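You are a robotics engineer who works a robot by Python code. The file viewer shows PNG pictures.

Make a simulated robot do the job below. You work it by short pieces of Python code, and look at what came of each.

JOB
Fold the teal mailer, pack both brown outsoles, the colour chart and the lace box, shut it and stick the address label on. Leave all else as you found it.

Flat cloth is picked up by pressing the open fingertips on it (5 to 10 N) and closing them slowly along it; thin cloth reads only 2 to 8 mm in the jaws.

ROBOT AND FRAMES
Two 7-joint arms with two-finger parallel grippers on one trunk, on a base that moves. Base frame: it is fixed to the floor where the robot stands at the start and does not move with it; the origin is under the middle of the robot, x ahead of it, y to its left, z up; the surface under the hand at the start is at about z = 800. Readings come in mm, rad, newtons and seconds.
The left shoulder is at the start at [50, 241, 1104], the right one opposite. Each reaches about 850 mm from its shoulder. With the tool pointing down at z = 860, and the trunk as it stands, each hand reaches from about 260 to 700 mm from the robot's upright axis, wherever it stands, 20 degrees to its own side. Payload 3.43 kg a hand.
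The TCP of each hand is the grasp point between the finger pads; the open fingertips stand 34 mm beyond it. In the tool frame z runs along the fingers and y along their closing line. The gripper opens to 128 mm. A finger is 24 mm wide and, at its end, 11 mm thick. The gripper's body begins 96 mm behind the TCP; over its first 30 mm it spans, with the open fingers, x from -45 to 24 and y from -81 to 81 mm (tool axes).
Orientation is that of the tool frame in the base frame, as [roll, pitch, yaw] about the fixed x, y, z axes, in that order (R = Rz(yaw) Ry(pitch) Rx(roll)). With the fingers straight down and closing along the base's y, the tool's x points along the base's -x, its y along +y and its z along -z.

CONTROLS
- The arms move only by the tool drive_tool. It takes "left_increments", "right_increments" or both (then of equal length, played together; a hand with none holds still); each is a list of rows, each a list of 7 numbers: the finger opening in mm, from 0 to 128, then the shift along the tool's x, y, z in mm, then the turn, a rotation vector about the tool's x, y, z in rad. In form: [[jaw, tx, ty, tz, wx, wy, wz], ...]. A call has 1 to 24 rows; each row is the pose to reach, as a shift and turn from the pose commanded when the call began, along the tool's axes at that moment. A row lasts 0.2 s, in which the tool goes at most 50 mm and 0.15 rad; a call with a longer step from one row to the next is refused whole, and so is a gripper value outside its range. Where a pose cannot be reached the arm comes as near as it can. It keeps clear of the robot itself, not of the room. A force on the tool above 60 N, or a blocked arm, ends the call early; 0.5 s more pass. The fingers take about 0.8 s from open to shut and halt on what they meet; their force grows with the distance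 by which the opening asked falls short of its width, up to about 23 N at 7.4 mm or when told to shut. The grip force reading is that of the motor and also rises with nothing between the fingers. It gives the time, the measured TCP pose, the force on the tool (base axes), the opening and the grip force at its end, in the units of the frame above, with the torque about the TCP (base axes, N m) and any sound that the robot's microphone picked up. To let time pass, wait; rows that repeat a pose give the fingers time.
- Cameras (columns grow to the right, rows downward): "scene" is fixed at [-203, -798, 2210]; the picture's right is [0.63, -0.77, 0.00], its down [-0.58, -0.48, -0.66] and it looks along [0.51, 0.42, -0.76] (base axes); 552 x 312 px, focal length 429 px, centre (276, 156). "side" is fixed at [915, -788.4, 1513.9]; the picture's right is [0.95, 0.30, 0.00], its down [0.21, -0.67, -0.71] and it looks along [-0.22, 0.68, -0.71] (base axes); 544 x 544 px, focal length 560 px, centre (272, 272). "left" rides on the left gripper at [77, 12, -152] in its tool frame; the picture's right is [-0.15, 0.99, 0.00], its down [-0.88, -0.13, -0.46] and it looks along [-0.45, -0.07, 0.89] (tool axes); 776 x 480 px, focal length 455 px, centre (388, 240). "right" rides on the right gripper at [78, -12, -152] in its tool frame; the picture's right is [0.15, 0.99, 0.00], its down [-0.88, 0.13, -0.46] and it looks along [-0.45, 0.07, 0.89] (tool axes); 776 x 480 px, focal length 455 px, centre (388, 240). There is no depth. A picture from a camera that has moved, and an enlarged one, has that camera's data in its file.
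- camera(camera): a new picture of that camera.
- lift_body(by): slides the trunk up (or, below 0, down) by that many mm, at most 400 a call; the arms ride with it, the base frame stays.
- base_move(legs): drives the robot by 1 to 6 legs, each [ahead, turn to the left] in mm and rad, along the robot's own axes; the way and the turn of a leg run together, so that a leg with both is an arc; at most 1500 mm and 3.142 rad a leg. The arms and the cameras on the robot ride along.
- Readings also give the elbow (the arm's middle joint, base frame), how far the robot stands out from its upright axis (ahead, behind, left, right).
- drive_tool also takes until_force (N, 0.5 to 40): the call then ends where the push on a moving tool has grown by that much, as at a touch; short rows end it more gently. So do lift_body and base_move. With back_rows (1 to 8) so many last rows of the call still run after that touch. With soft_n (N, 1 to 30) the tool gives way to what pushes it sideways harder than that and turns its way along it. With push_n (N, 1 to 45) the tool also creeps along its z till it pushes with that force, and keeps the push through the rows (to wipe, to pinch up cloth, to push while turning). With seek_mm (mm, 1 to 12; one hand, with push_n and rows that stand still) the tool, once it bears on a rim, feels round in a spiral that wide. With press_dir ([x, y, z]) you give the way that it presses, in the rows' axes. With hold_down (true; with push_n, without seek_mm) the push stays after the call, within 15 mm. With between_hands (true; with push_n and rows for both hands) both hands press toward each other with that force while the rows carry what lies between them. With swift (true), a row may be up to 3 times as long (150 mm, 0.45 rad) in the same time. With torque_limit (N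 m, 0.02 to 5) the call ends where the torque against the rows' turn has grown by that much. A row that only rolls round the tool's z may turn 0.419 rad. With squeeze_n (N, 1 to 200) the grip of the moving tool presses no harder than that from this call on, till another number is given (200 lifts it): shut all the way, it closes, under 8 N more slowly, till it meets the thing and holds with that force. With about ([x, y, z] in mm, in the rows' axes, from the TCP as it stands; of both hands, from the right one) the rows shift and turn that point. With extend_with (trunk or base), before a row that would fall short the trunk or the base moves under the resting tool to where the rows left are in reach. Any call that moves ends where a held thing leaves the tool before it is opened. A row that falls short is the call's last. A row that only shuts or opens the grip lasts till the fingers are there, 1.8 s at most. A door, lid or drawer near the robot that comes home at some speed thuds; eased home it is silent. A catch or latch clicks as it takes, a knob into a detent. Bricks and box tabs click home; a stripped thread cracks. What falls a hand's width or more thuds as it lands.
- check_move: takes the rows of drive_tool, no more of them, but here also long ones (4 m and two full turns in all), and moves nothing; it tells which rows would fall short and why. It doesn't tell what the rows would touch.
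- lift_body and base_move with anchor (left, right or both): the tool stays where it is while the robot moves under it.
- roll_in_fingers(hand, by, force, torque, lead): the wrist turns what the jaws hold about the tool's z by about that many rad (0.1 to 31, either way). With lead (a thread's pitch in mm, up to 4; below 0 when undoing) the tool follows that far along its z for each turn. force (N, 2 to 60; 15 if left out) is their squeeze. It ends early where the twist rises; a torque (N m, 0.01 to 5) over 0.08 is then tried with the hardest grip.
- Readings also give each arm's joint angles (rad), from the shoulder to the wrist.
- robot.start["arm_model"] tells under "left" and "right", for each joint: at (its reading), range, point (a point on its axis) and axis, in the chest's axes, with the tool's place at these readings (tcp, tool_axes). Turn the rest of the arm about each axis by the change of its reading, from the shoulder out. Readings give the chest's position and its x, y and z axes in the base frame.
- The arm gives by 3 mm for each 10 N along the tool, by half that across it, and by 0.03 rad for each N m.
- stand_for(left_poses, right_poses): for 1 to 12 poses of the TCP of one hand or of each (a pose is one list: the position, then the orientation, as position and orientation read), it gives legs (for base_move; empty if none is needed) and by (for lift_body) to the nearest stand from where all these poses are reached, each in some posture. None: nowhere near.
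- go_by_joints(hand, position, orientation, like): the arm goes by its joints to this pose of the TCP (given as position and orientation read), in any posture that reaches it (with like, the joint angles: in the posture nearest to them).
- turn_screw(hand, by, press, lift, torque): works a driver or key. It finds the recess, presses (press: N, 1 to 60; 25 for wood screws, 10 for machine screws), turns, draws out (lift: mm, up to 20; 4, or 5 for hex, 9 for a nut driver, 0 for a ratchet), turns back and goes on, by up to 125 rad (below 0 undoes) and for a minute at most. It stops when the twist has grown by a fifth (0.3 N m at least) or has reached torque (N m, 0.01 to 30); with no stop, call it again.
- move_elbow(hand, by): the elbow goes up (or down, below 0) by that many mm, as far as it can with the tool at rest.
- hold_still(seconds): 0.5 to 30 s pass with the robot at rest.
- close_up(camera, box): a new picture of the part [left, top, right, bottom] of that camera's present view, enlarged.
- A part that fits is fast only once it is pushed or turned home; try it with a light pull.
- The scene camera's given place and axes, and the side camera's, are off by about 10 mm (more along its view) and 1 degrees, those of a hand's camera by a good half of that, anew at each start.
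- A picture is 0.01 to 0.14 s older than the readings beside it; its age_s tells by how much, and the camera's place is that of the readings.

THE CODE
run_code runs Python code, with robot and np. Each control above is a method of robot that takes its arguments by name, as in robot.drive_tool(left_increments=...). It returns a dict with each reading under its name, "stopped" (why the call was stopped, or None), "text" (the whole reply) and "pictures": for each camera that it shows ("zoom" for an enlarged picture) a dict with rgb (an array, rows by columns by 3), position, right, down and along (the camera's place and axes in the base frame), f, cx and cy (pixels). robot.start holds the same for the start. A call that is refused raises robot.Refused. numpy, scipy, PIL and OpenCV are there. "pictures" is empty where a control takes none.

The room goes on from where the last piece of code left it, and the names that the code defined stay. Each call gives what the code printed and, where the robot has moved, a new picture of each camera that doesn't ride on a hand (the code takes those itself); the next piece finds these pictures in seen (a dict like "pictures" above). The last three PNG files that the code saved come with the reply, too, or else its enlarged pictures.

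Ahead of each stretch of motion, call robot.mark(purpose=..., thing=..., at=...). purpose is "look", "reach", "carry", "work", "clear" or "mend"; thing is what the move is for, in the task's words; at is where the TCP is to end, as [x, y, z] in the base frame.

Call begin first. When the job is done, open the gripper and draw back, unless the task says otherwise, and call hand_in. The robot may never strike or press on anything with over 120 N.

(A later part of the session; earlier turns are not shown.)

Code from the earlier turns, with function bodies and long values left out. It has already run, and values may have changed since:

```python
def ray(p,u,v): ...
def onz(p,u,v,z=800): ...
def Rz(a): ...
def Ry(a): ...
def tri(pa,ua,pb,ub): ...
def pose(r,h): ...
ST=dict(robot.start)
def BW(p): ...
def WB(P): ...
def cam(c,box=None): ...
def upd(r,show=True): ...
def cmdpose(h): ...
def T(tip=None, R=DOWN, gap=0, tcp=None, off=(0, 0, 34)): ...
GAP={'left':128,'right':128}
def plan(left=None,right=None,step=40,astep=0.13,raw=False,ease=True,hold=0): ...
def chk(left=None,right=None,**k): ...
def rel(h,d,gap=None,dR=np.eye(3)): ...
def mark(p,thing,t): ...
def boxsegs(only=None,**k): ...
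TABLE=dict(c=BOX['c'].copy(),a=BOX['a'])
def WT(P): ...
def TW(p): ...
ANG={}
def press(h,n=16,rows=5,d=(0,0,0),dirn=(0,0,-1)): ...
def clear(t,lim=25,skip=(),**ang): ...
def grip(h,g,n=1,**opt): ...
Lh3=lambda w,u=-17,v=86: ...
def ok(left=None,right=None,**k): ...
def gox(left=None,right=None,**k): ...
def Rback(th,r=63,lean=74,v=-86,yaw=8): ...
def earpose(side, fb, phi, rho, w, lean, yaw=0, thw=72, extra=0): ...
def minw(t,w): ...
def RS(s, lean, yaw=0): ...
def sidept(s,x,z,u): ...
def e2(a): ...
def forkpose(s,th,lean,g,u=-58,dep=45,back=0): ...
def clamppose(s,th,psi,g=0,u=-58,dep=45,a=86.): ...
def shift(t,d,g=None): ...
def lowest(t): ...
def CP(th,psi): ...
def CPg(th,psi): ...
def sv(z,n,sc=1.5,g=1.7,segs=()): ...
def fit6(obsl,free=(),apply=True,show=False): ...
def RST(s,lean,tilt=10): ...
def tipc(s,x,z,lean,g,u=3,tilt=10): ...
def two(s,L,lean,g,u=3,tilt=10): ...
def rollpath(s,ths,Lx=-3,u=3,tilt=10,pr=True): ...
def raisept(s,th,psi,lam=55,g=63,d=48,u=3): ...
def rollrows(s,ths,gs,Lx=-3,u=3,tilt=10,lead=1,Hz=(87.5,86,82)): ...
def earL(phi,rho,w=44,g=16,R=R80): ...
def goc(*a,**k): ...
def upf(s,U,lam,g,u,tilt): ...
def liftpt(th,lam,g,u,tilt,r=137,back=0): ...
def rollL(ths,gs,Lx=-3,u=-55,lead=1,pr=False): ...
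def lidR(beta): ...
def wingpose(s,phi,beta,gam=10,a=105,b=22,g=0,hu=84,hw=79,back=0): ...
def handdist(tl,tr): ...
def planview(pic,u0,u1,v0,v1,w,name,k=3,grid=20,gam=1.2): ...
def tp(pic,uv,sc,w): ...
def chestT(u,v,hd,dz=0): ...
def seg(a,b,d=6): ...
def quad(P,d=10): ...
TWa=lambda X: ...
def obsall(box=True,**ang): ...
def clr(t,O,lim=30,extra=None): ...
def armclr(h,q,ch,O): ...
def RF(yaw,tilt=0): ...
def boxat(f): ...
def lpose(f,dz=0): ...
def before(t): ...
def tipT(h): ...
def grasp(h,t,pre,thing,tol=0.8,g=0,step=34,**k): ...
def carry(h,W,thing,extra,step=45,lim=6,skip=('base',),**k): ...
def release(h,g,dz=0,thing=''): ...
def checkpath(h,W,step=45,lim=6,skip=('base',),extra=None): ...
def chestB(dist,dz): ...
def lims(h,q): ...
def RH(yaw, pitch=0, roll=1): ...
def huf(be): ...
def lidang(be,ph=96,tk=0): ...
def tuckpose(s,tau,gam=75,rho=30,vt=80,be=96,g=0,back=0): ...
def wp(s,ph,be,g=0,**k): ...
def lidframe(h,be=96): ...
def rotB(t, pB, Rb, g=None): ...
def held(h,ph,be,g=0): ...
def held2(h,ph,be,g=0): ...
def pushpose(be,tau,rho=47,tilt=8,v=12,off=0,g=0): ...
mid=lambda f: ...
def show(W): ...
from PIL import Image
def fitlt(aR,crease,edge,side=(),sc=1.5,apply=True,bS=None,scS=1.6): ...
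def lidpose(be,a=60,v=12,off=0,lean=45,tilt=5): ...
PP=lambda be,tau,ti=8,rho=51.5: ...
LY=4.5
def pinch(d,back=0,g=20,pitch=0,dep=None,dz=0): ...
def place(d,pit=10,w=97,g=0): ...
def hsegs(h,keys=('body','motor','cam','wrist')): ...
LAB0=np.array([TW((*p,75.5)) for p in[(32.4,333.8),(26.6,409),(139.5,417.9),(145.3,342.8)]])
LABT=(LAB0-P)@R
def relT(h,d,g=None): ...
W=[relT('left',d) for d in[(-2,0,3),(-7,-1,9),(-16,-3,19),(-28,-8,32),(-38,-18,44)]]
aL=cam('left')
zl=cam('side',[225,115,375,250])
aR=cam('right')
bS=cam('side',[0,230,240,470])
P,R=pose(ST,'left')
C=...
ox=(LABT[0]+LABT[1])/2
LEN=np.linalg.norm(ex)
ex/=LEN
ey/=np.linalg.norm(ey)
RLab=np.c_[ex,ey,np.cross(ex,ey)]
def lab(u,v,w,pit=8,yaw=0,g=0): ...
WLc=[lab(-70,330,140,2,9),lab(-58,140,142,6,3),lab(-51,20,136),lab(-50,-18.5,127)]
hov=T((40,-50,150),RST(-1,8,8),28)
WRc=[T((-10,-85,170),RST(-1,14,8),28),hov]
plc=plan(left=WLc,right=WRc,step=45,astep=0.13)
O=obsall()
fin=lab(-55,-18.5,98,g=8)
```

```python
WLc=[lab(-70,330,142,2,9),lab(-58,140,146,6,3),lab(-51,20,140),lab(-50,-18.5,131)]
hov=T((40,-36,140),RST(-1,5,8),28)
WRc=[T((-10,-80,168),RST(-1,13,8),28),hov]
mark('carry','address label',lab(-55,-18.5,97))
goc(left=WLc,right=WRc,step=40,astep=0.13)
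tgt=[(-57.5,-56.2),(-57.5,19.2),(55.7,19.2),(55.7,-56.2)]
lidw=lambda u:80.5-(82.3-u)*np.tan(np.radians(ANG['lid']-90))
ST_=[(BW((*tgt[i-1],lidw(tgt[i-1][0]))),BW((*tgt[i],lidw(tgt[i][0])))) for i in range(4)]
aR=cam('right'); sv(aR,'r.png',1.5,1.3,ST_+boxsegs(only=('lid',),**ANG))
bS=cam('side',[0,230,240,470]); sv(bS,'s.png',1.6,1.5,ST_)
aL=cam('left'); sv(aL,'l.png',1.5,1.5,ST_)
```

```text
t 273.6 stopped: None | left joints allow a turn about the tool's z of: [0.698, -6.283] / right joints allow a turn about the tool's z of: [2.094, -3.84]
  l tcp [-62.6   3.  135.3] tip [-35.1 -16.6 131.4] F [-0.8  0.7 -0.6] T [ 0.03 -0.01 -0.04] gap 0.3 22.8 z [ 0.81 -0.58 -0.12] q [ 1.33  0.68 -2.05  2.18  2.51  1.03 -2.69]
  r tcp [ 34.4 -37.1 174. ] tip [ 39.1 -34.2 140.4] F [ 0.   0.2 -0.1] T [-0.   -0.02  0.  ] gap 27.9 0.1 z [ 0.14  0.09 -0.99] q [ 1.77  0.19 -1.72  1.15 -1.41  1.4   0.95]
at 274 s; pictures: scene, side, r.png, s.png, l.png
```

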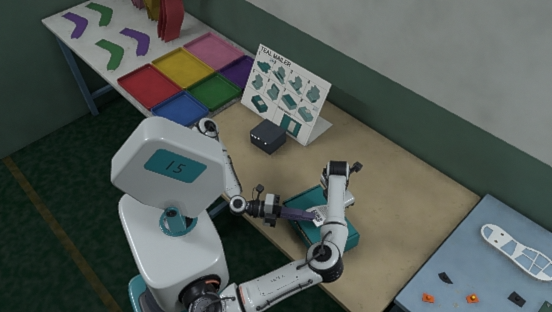

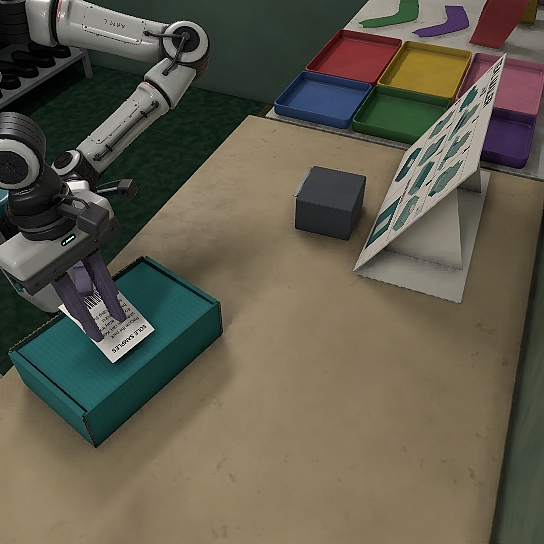

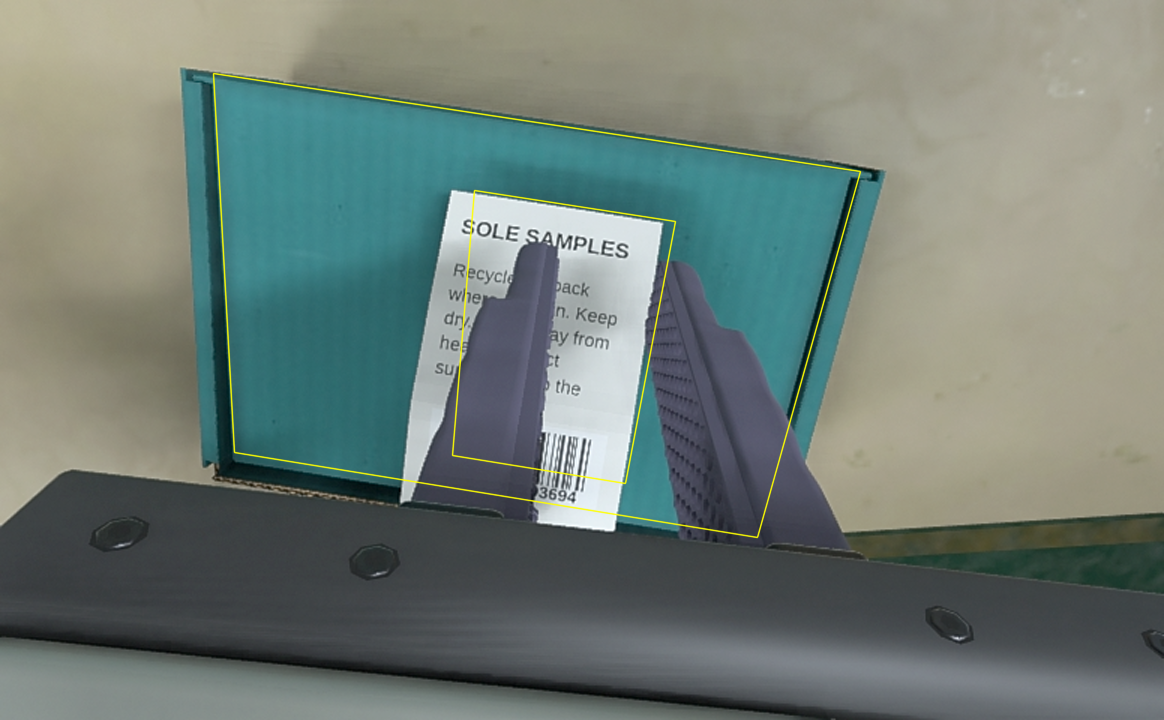

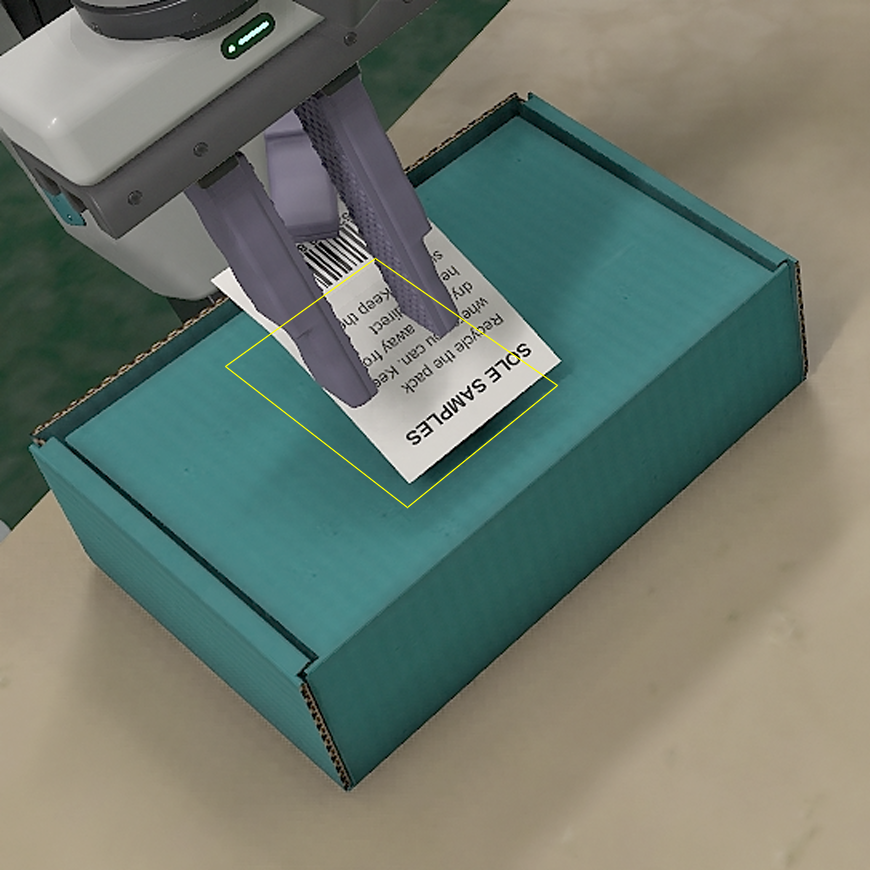

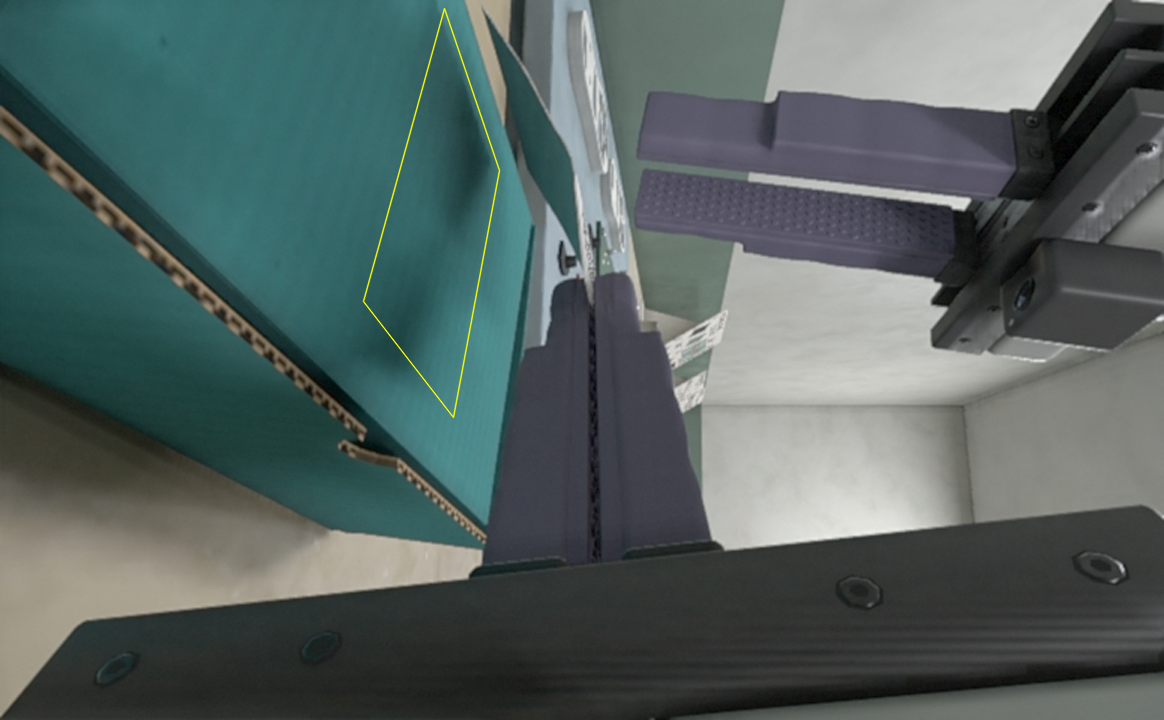

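```python
for nm,a_,b_ in(('farL',(451,190),(561,362)),('farR',(663,223),(410,482)),('boxBL',(182,69),(797,262)),('boxBR',(885,171),(299,675))):
    X,e=tri(aR,np.array(a_)/1.5,bS,np.array(b_)/1.6); print(nm,WB(X).round(1),round(e,1))
X,e=tri(aL,np.array((483,8))/1.5,bS,np.array((561,362))/1.6); print('farL (left cam)',WB(X).round(1),round(e,1))
P,R=pose(ST,'left'); print('near edge mid',WB(P+R@ox),'corners',[WB(P+R@c).round(1) for c in LABT[:2]])
for nm,uv,w in(('lidBL',(214,78),80.5),('lidBR',(851,178),80.5),('lidFL',(231,462),75.5),('wallFL',(216,477),77.5)): print(nm,WB(onz(aR,uv[0]/1.5,uv[1]/1.5,800+w)).round(1))
```

```text
farL [55.4 24.5 89.2] 1.6
farR [ 55.5 -51.6  90.6] 0.7
boxBL [ 82.3 130.2  75.9] 1.1
boxBR [  83.4 -125.9   80.8] 1.6
farL (left cam) [56.4 20.2 92.6] 4.5
near edge mid [-46.58 -18.93 132.16] corners [array([-46.6, -56.6, 132.1]), array([-46.5,  18.8, 132.2])]
lidBL [ 81.  116.2  80.5]
lidBR [  79.9 -114.5   80.5]
lidFL [-78.9 118.   75.5]
wallFL [-86.5 124.   77.5]
at 274 s; pictures: none, as the robot has not moved
```

```python
dab=lambda u,dw=0: T((u,-18.5,lidw(u)+dw),RF(0,1.8),28)
LWp=[rel('left',d) for d in[(-0.8,-1.5,-5),(-1.4,-2,-12),(-4,-2,-21),(-6.3,-2,-29),(-7.5,-2,-34),(-7.5,-2,-34.5)]]
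RWp=[T((39,-31,134),RST(-1,4,7),28),T((38.5,-26,123),RST(-1,2.7,5),28),T((38,-22,111),RST(-1,1.3,3.3),28),dab(37,20),dab(37,10),dab(37,4)]
print(clear((LWp[-1][0],LWp[-1][1],8),12))
mark('carry','address label',LWp[-1])
goc(left=LWp,right=RWp,raw=True)
mark('work','address label',dab(37))
press('right',8,rows=5)
aR=cam('right'); sv(aR,'r.png',1.5,1.3,ST_)
bS=cam('side',[0,230,240,470]); sv(bS,'s.png',1.6,1.5,ST_)
aL=cam('left',[200,0,560,300]); sv(aL,'l.png',1.5,1.5)
```

```text
[(5.9, 'front', 'r2'), (6.1, 'lid', 'f2'), (6.2, 'lid', 'r2'), (7.1, 'tuck', 'r2'), (10.9, 'front', 'f2')]
t 275.2 stopped: None | left joints allow a turn about the tool's z of: [0.698, -6.283] / right joints allow a turn about the tool's z of: [2.094, -3.84]
  l tcp [-72.7   0.3  98.5] tip [-45.2 -19.3  94.6] F [-0.3 -0.4  0.3] T [-0.02  0.03  0.  ] gap 0.3 23.2 z [ 0.81 -0.58 -0.12] q [ 1.24  0.65 -2.07  2.11  2.4   1.05 -2.65]
  r tcp [ 37.2 -19.3 118.4] tip [ 38.3 -19.1  84.4] F [-0.5 -0.4  0.1] T [ 0.01  0.   -0.05] gap 27.9 0.1 z [ 0.03  0.01 -1.  ] q [ 1.67  0.01 -1.77  0.88 -1.4   1.46  0.85]
t 276.3 stopped: None | right joints allow a turn about the tool's z of: [2.094, -3.84]
  l tcp [-72.6   0.4  98.9] tip [-45.1 -19.2  95. ] F [ 0.1 -0.9 -0.8] T [-0.01 -0.   -0.04] gap 0.3 23.2 z [ 0.81 -0.58 -0.12] q [ 1.24  0.65 -2.07  2.11  2.4   1.05 -2.65]
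  r tcp [ 37.5 -19.5 113.2] tip [ 38.6 -19.3  79.2] F [-0.1  0.2  8.2] T [-0.07  0.08  0.01] gap 27.9 0.0 z [ 0.03  0.   -1.  ] q [ 1.66  0.01 -1.77  0.88 -1.4   1.45  0.85]
at 276 s; pictures: scene, side, r.png, s.png, l.png
```

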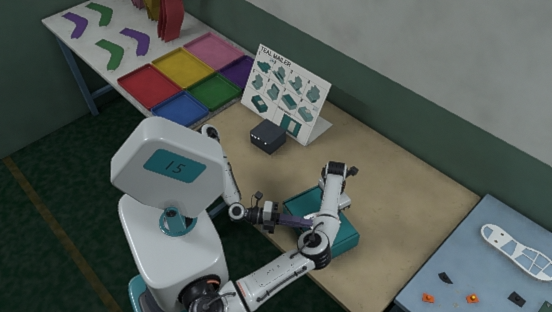

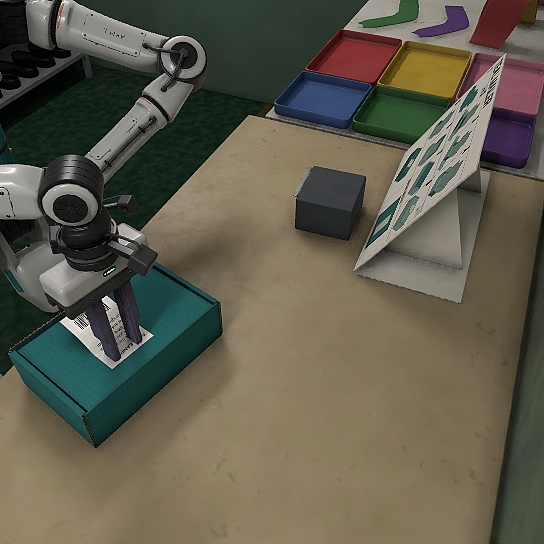

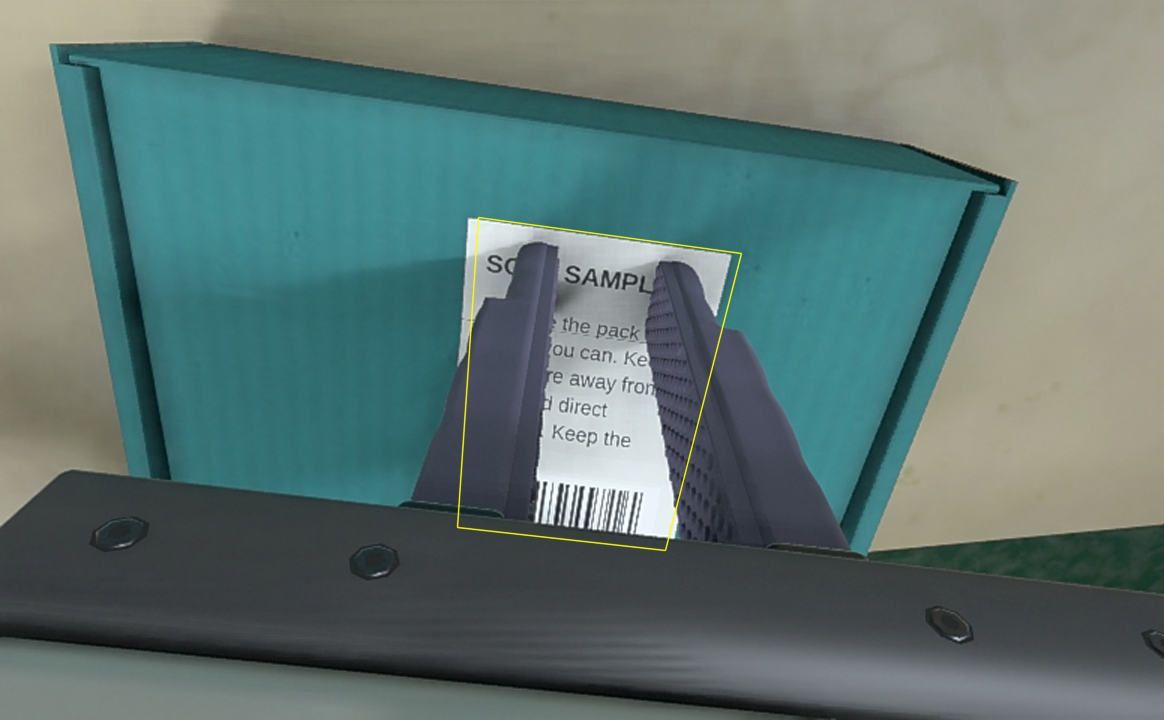

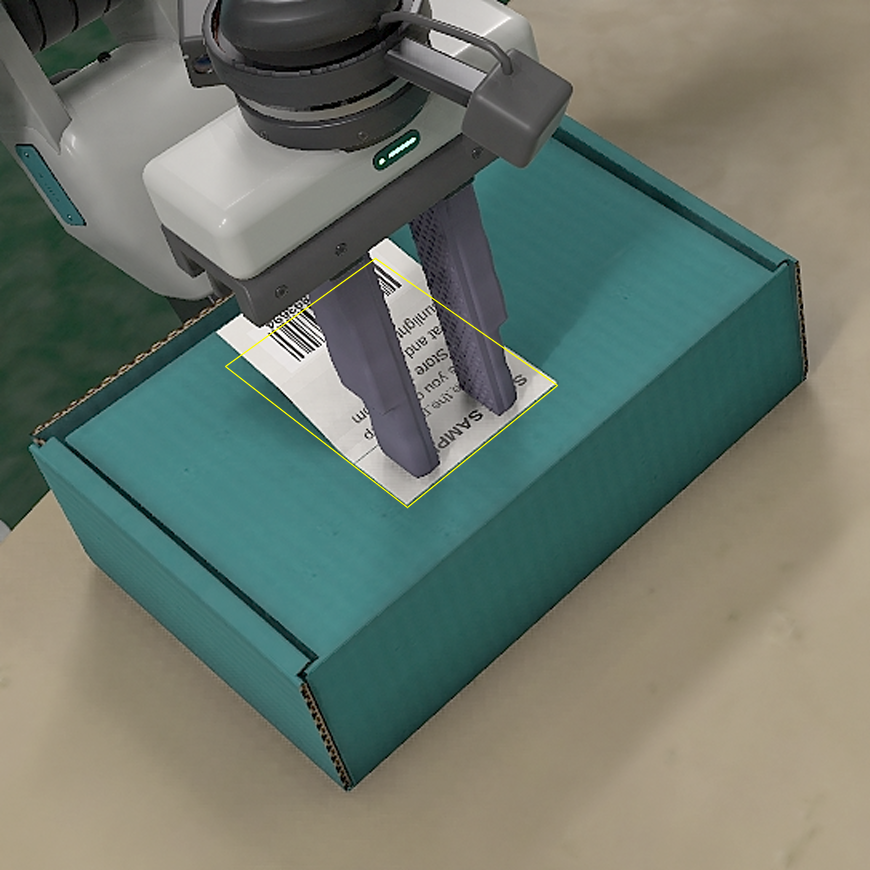

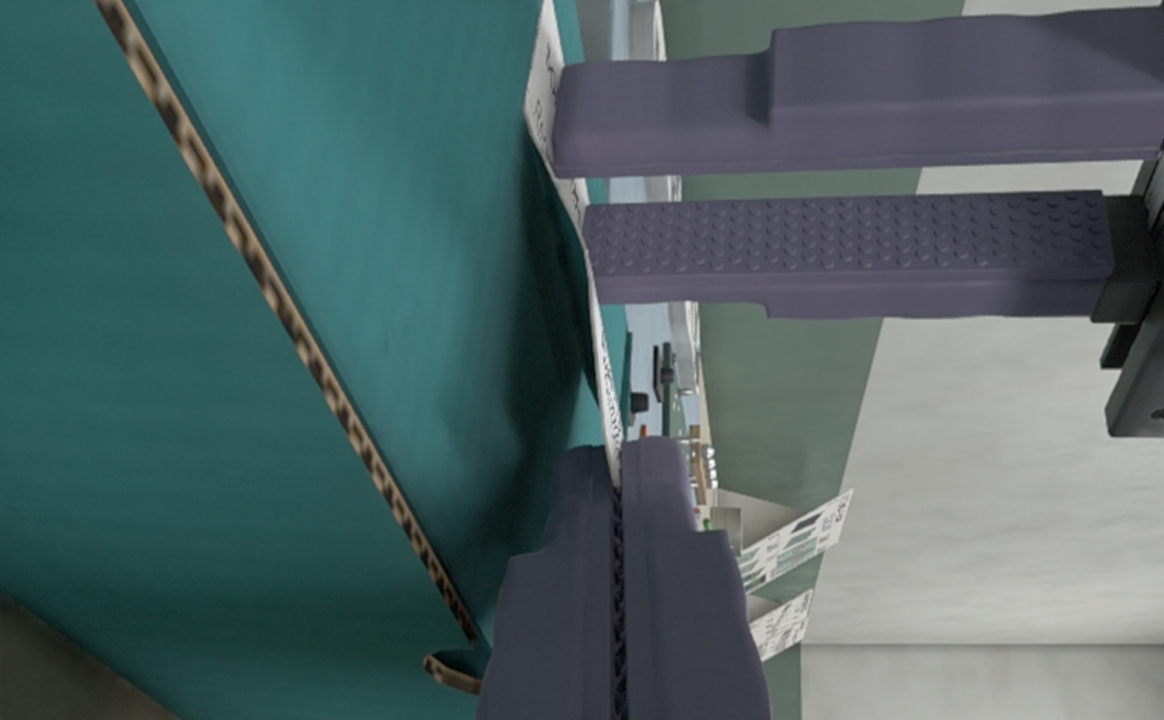

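```python
P,R=cmdpose('left'); up=np.array([0,0,1.])
WLd=[(P-22*R[:,2]+1.5*up,R,7),(P-48*R[:,2]+6*up,R,12),T((-115,90,135),Ry(10)@RH(-52,4,-1),30),T((-125,190,170),Ry(10)@RH(-62,12,-1),50)]
GAP['left']=7; ok(left=WLd,step=32,astep=0.13)
O=obsall(); O.pop('label'); print([clr(t,O,8)[:1] for t in plan(left=WLd,step=32)['left']])
mark('clear','address label',WLd[-1])
grip('left',7)
goc(left=WLd,step=32,astep=0.13)
aR=cam('right'); sv(aR,'r.png',1.5,1.3,ST_)
bS=cam('side',[0,230,240,470]); sv(bS,'s.png',1.6,1.5,ST_)
aL=cam('left'); sv(aL,'l.png',1.5,1.5)
```

```text
[[(6.8, 'front', 'r2')], [], [], [], [], [], [], [], []]
t 277.1 stopped: None | left joints allow a turn about the tool's z of: [0.698, -6.283]
  l tcp [-73.2   0.4  99. ] tip [-45.8 -19.2  95.1] F [ 0.5 -0.4 -0.6] T [0.   0.   0.02] gap 6.7 0.2 z [ 0.81 -0.58 -0.12] q [ 1.24  0.65 -2.07  2.12  2.4   1.05 -2.65]
  r tcp [ 37.4 -19.4 113.2] tip [ 38.5 -19.3  79.2] F [ 0.2 -1.6  7. ] T [-0.05  0.1  -0.01] gap 27.9 0.2 z [ 0.03  0.   -1.  ] q [ 1.66  0.01 -1.77  0.87 -1.4   1.45  0.85]
t 280.1 stopped: None | left joints allow a turn about the tool's z of: [3.142, -2.967]
  l tcp [-139.3  223.3  178.9] tip [-125.1  194.   169.1] F [ 0.1  0.4 -0.2] T [-0.02 -0.01 -0.01] gap 50.5 0.1 z [ 0.42 -0.86 -0.29] q [ 1.99  1.66 -2.33  2.11 -0.33  0.6   0.1 ]
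  r tcp [ 37.3 -19.4 113.2] tip [ 38.5 -19.4  79.2] F [ 0.9 -0.7  6.7] T [-0.06  0.1   0.  ] gap 27.9 0.1 z [ 0.03  0.   -1.  ] q [ 1.66  0.01 -1.77  0.87 -1.4   1.45  0.85]
at 280 s; pictures: scene, side, r.png, s.png, l.png
```

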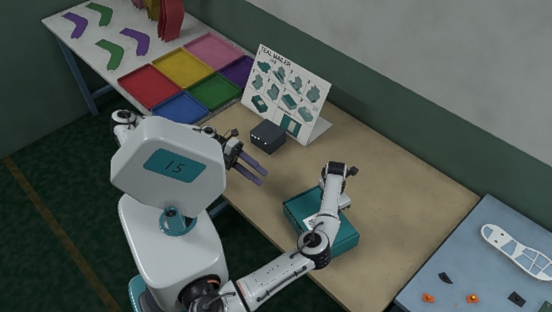

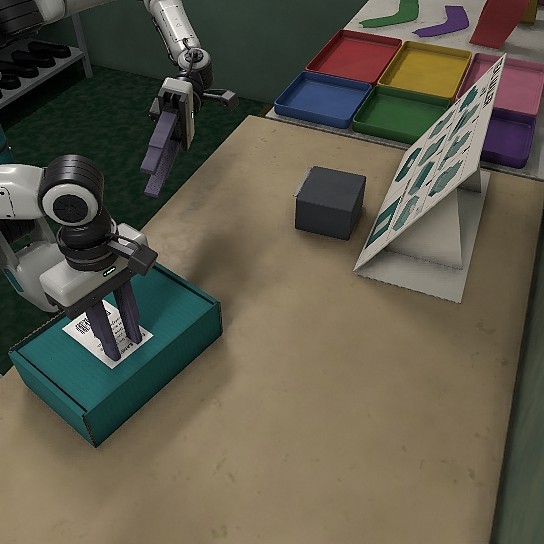

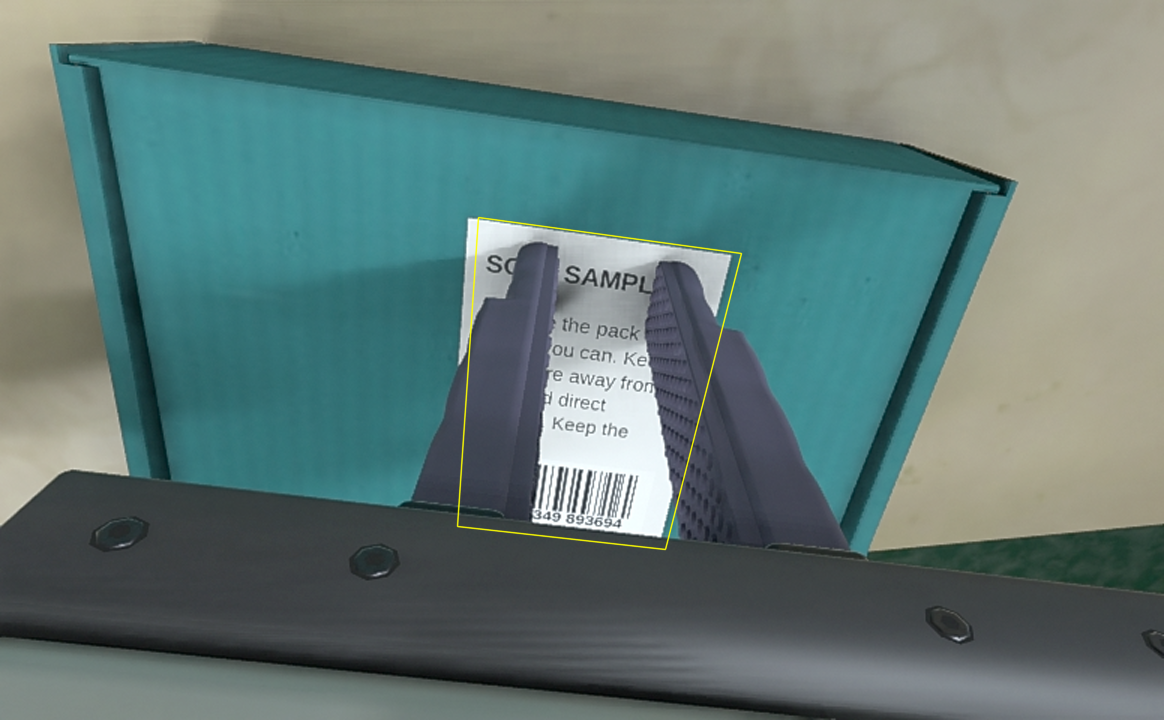

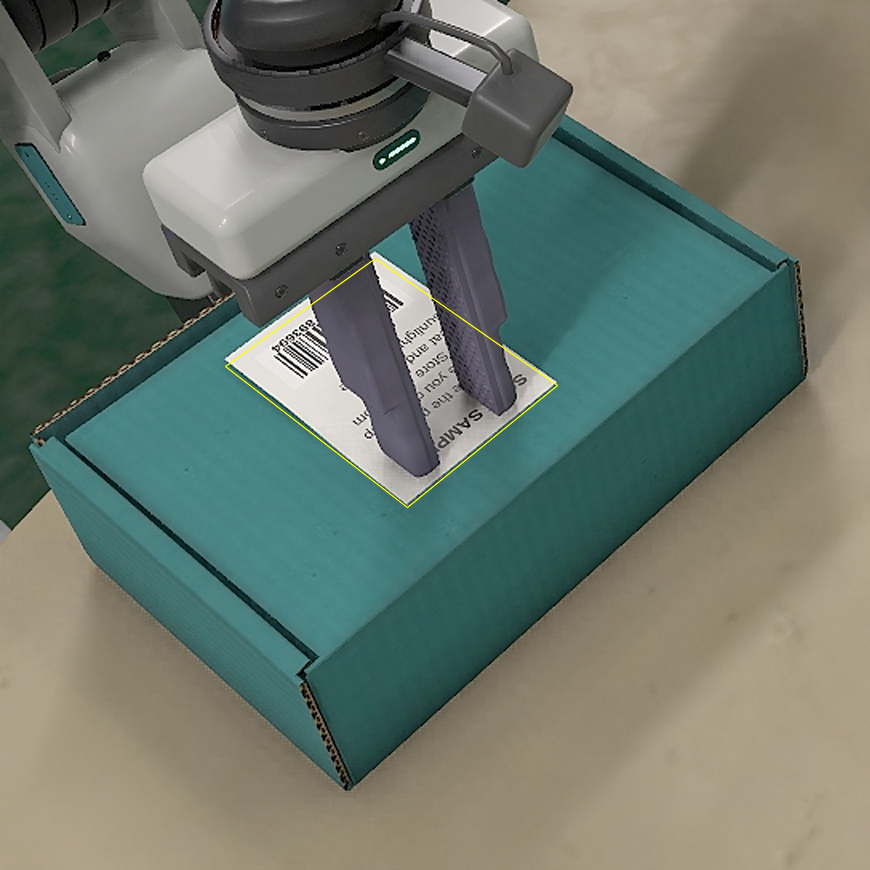

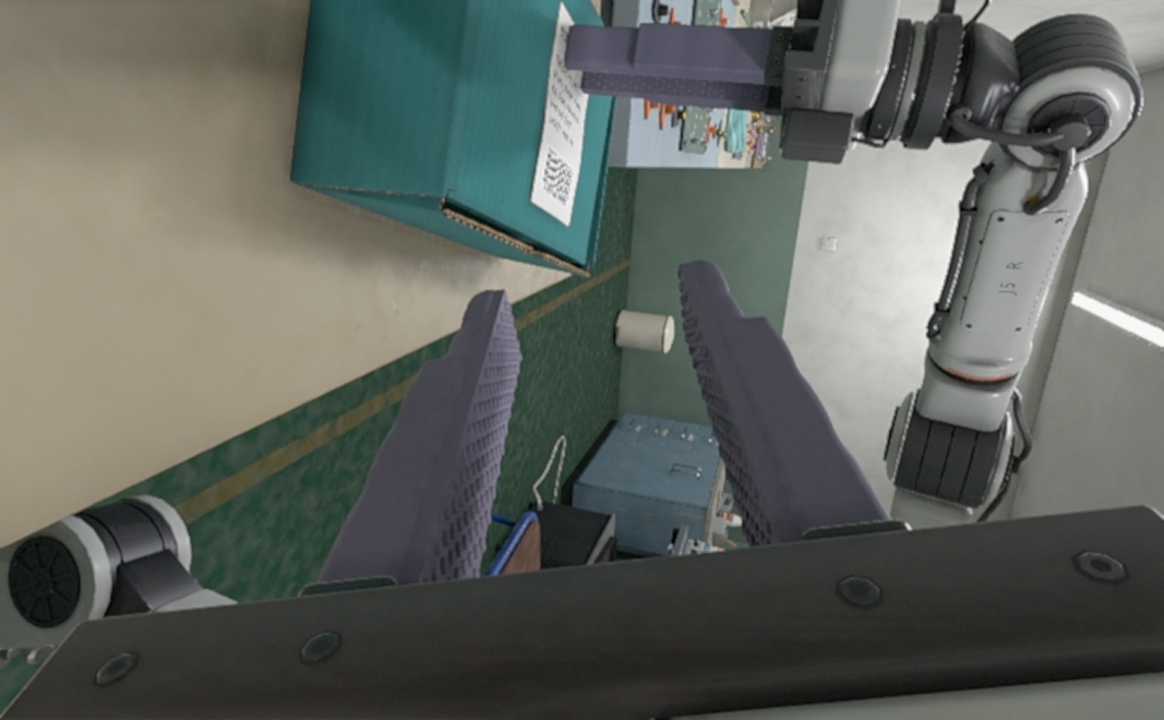

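```python
for u0,u1 in((37,-1),(-1,-39)):
    mark('work','address label',dab(u1))
    goc(right=[dab(u0-3,7),dab((u0+u1)/2,11),dab(u1+3,7),dab(u1,2)],raw=True,show=False)
    press('right',8,rows=5)
bS=cam('side',[0,230,240,470]); sv(bS,'s.png',1.6,1.5)
aL=cam('left',[180,0,480,220]); sv(aL,'l.png',1.5,1.5)
aR=cam('right'); sv(aR,'r.png',1.3,1.3)
```

```text
t 282.4 stopped: None | right joints allow a turn about the tool's z of: [1.92, -4.014]
  l tcp [-139.3  223.1  178.7] tip [-125.2  193.7  168.9] F [-0.7 -0.3 -0.3] T [-0.01 -0.04  0.01] gap 50.5 0.1 z [ 0.42 -0.86 -0.29] q [ 1.98  1.66 -2.33  2.11 -0.33  0.6   0.09]
  r tcp [ -2.7 -19.5 112.4] tip [ -1.6 -19.5  78.4] F [-0.5 -1.   7.2] T [-0.06  0.1  -0.01] gap 28.0 0.3 z [ 0.03  0.   -1.  ] q [ 1.68  0.11 -1.78  1.15 -1.42  1.42  1.01]
t 284.7 stopped: None | right joints allow a turn about the tool's z of: [1.92, -4.014]
  l tcp [-139.2  223.1  178.7] tip [-125.1  193.8  168.9] F [-0.5 -0.2  0. ] T [-0.03  0.01  0.01] gap 50.5 0.1 z [ 0.42 -0.86 -0.29] q [ 1.98  1.66 -2.33  2.11 -0.33  0.6   0.09]
  r tcp [-40.7 -19.5 111.7] tip [-39.5 -19.3  77.7] F [-0.1 -0.3  7.4] T [-0.03  0.11  0.03] gap 27.9 0.0 z [ 0.03  0.   -1.  ] q [ 1.7   0.18 -1.78  1.36 -1.43  1.4   1.16]
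at 285 s; pictures: scene, side, s.png, l.png, r.png
```

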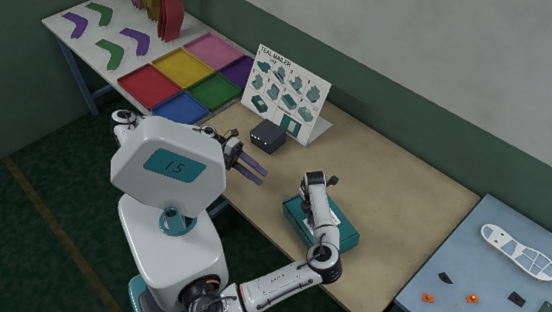

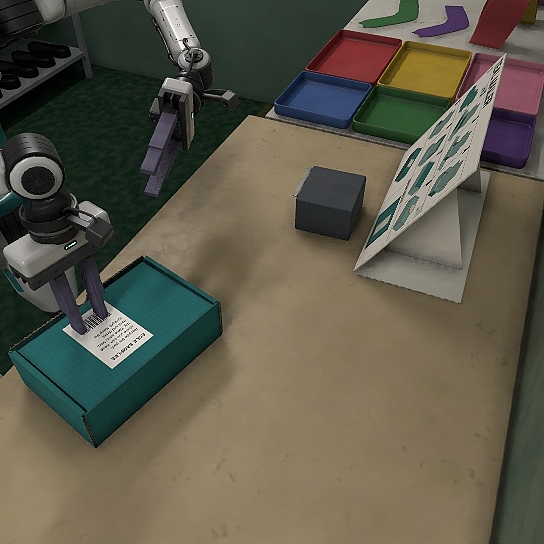

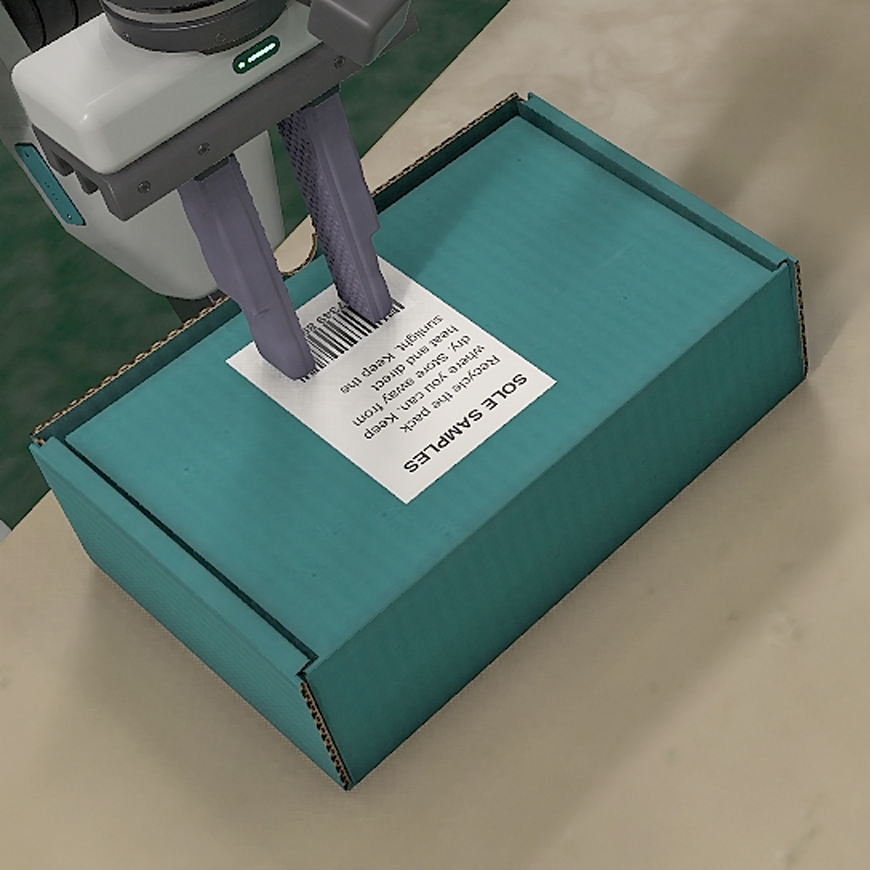

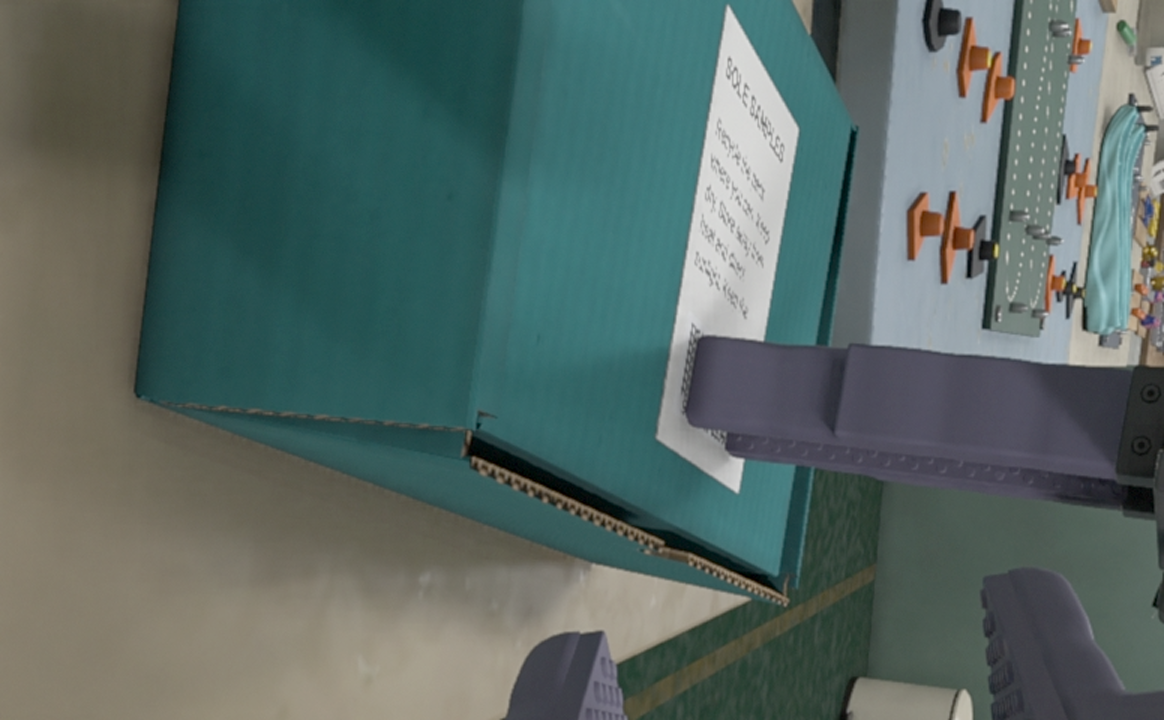

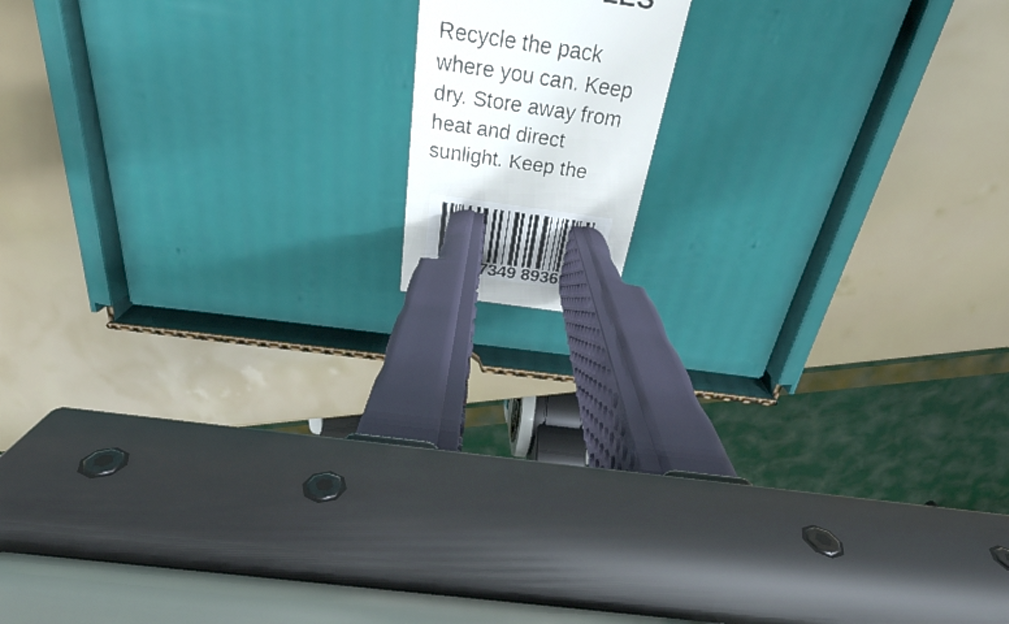

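```python
WRe=[dab(-39,25),T((-60,-60,160),RST(-1,6,8),50),T((-110,-190,215),RST(-1,12,15),70)]
mark('clear','address label',WRe[-1])
goc(right=WRe,step=42)
r=upd(robot.hold_still(seconds=2),False)
bS=cam('side',[0,230,240,470]); sv(bS,'s.png',1.8,1.5)
aL=cam('left',[180,0,480,220]); sv(aL,'l.png',1.3,1.5)
z=cam('scene',[265,170,375,275]); sv(z,'z.png',2.2,1.5)
```

```text
t 287.1 stopped: None | right joints allow a turn about the tool's z of: [1.92, -4.014]
  l tcp [-138.   222.4  177.9] tip [-123.8  193.1  168.1] F [-0.1 -1.2 -0.2] T [0.01 0.   0.01] gap 50.5 0.0 z [ 0.42 -0.86 -0.29] q [ 1.98  1.66 -2.34  2.11 -0.33  0.6   0.09]
  r tcp [-120.1 -195.6  246.5] tip [-111.6 -188.7  214.3] F [ 0.1  0.7 -0.4] T [0.02 0.03 0.01] gap 72.8 0.0 z [ 0.25  0.2  -0.95] q [ 1.96  1.02 -1.61  2.11 -1.38  1.42  1.14]
at 289 s; pictures: scene, side, s.png, l.png, z.png
```

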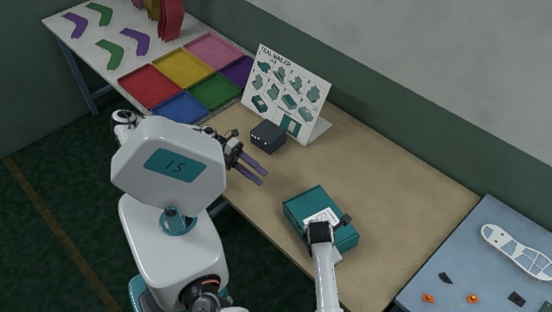

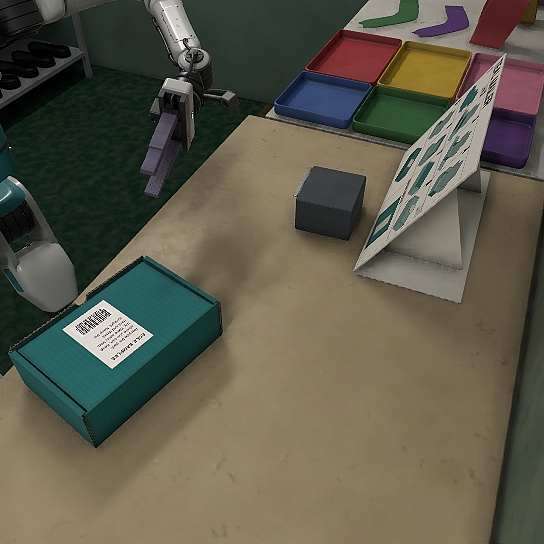

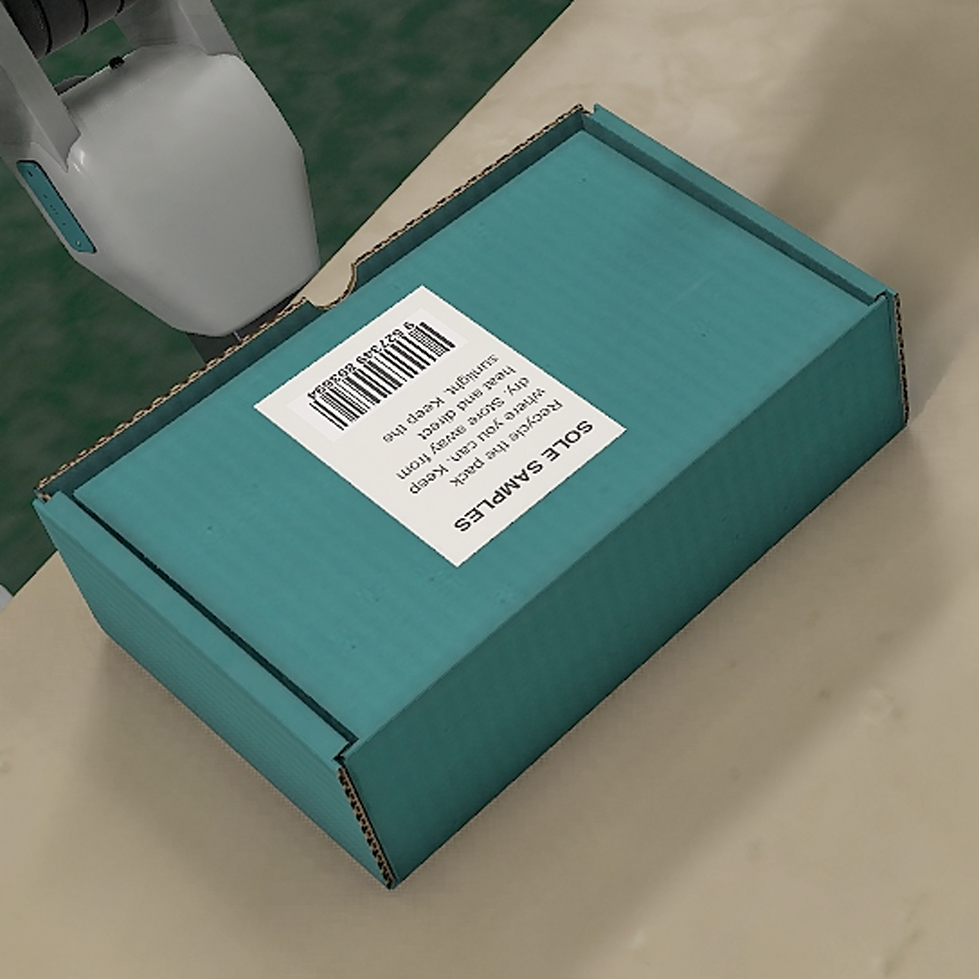

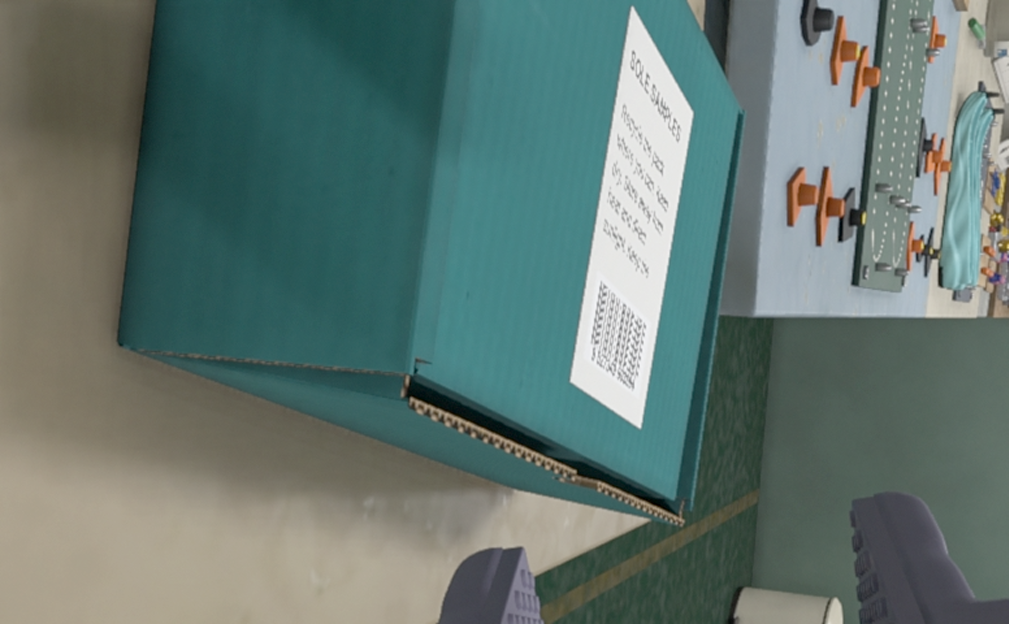

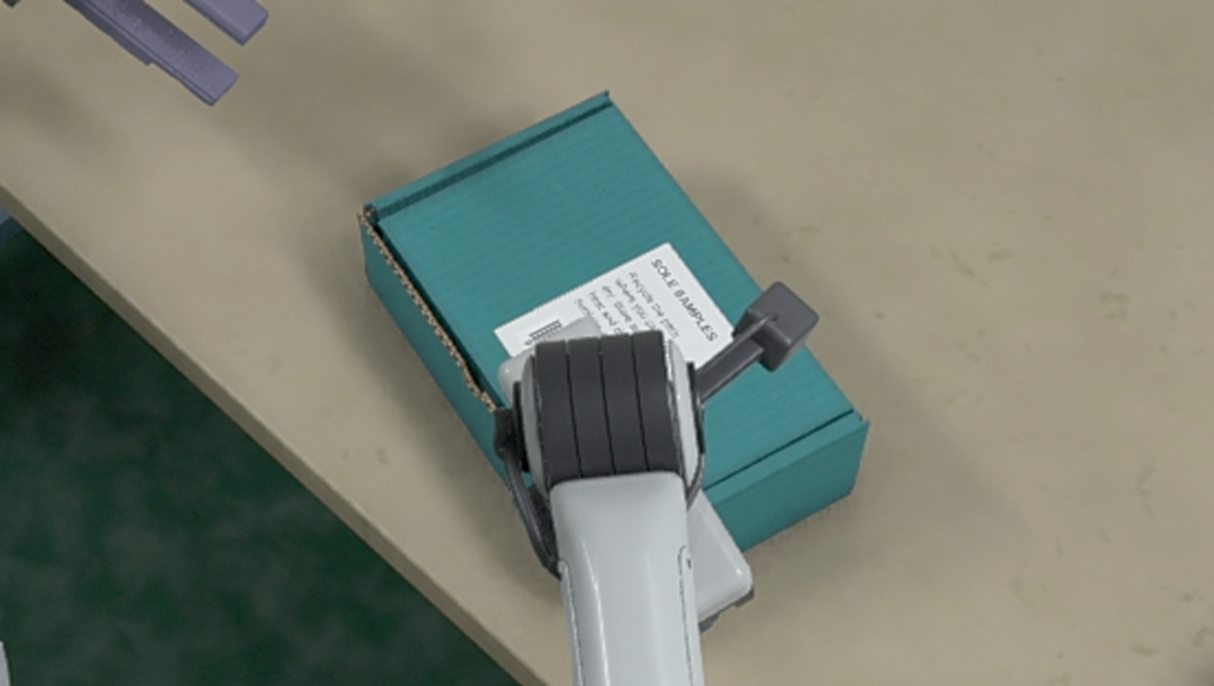

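```python
s0=robot.start['pictures']; n1=robot.camera(camera='side')['pictures']['side']['rgb']; n2=robot.camera(camera='scene')['pictures']['scene']['rgb']
Image.fromarray(np.hstack([s0['side']['rgb'],n1])).resize((1632,816),Image.LANCZOS).save('a.png')
Image.fromarray(np.vstack([s0['scene']['rgb'],n2])).resize((1104,1248),Image.LANCZOS).save('b.png')
f=lambda uv,w:WB(onz(bS,uv[0]/1.8,uv[1]/1.8,800+w))[:2]
Lc=np.array([f((254,405),77),f((422,285),77),f((625,429),80),f((457,566),80)]); Bc=np.array([f((35,497),80),f((595,104),80),f((897,294),80),f((337,759),80)])
print(Lc.round(1),'label centre rel. box',(Lc.mean(0)-Bc.mean(0)).round(1),'yaw',np.degrees(np.arctan2(*((Lc[2]+Lc[3]-Lc[0]-Lc[1])[::-1]))).round(1))
aR=cam('right'); sv(aR,'r.png',1.3,1.3)
```

```text
[[-59.  -54.6]
 [-58.5  20.5]
 [ 54.2  19.9]
 [ 54.1 -55.3]] label centre rel. box [ -3.9 -17.5] yaw -0.3
at 289 s; pictures: a.png, b.png, r.png
```

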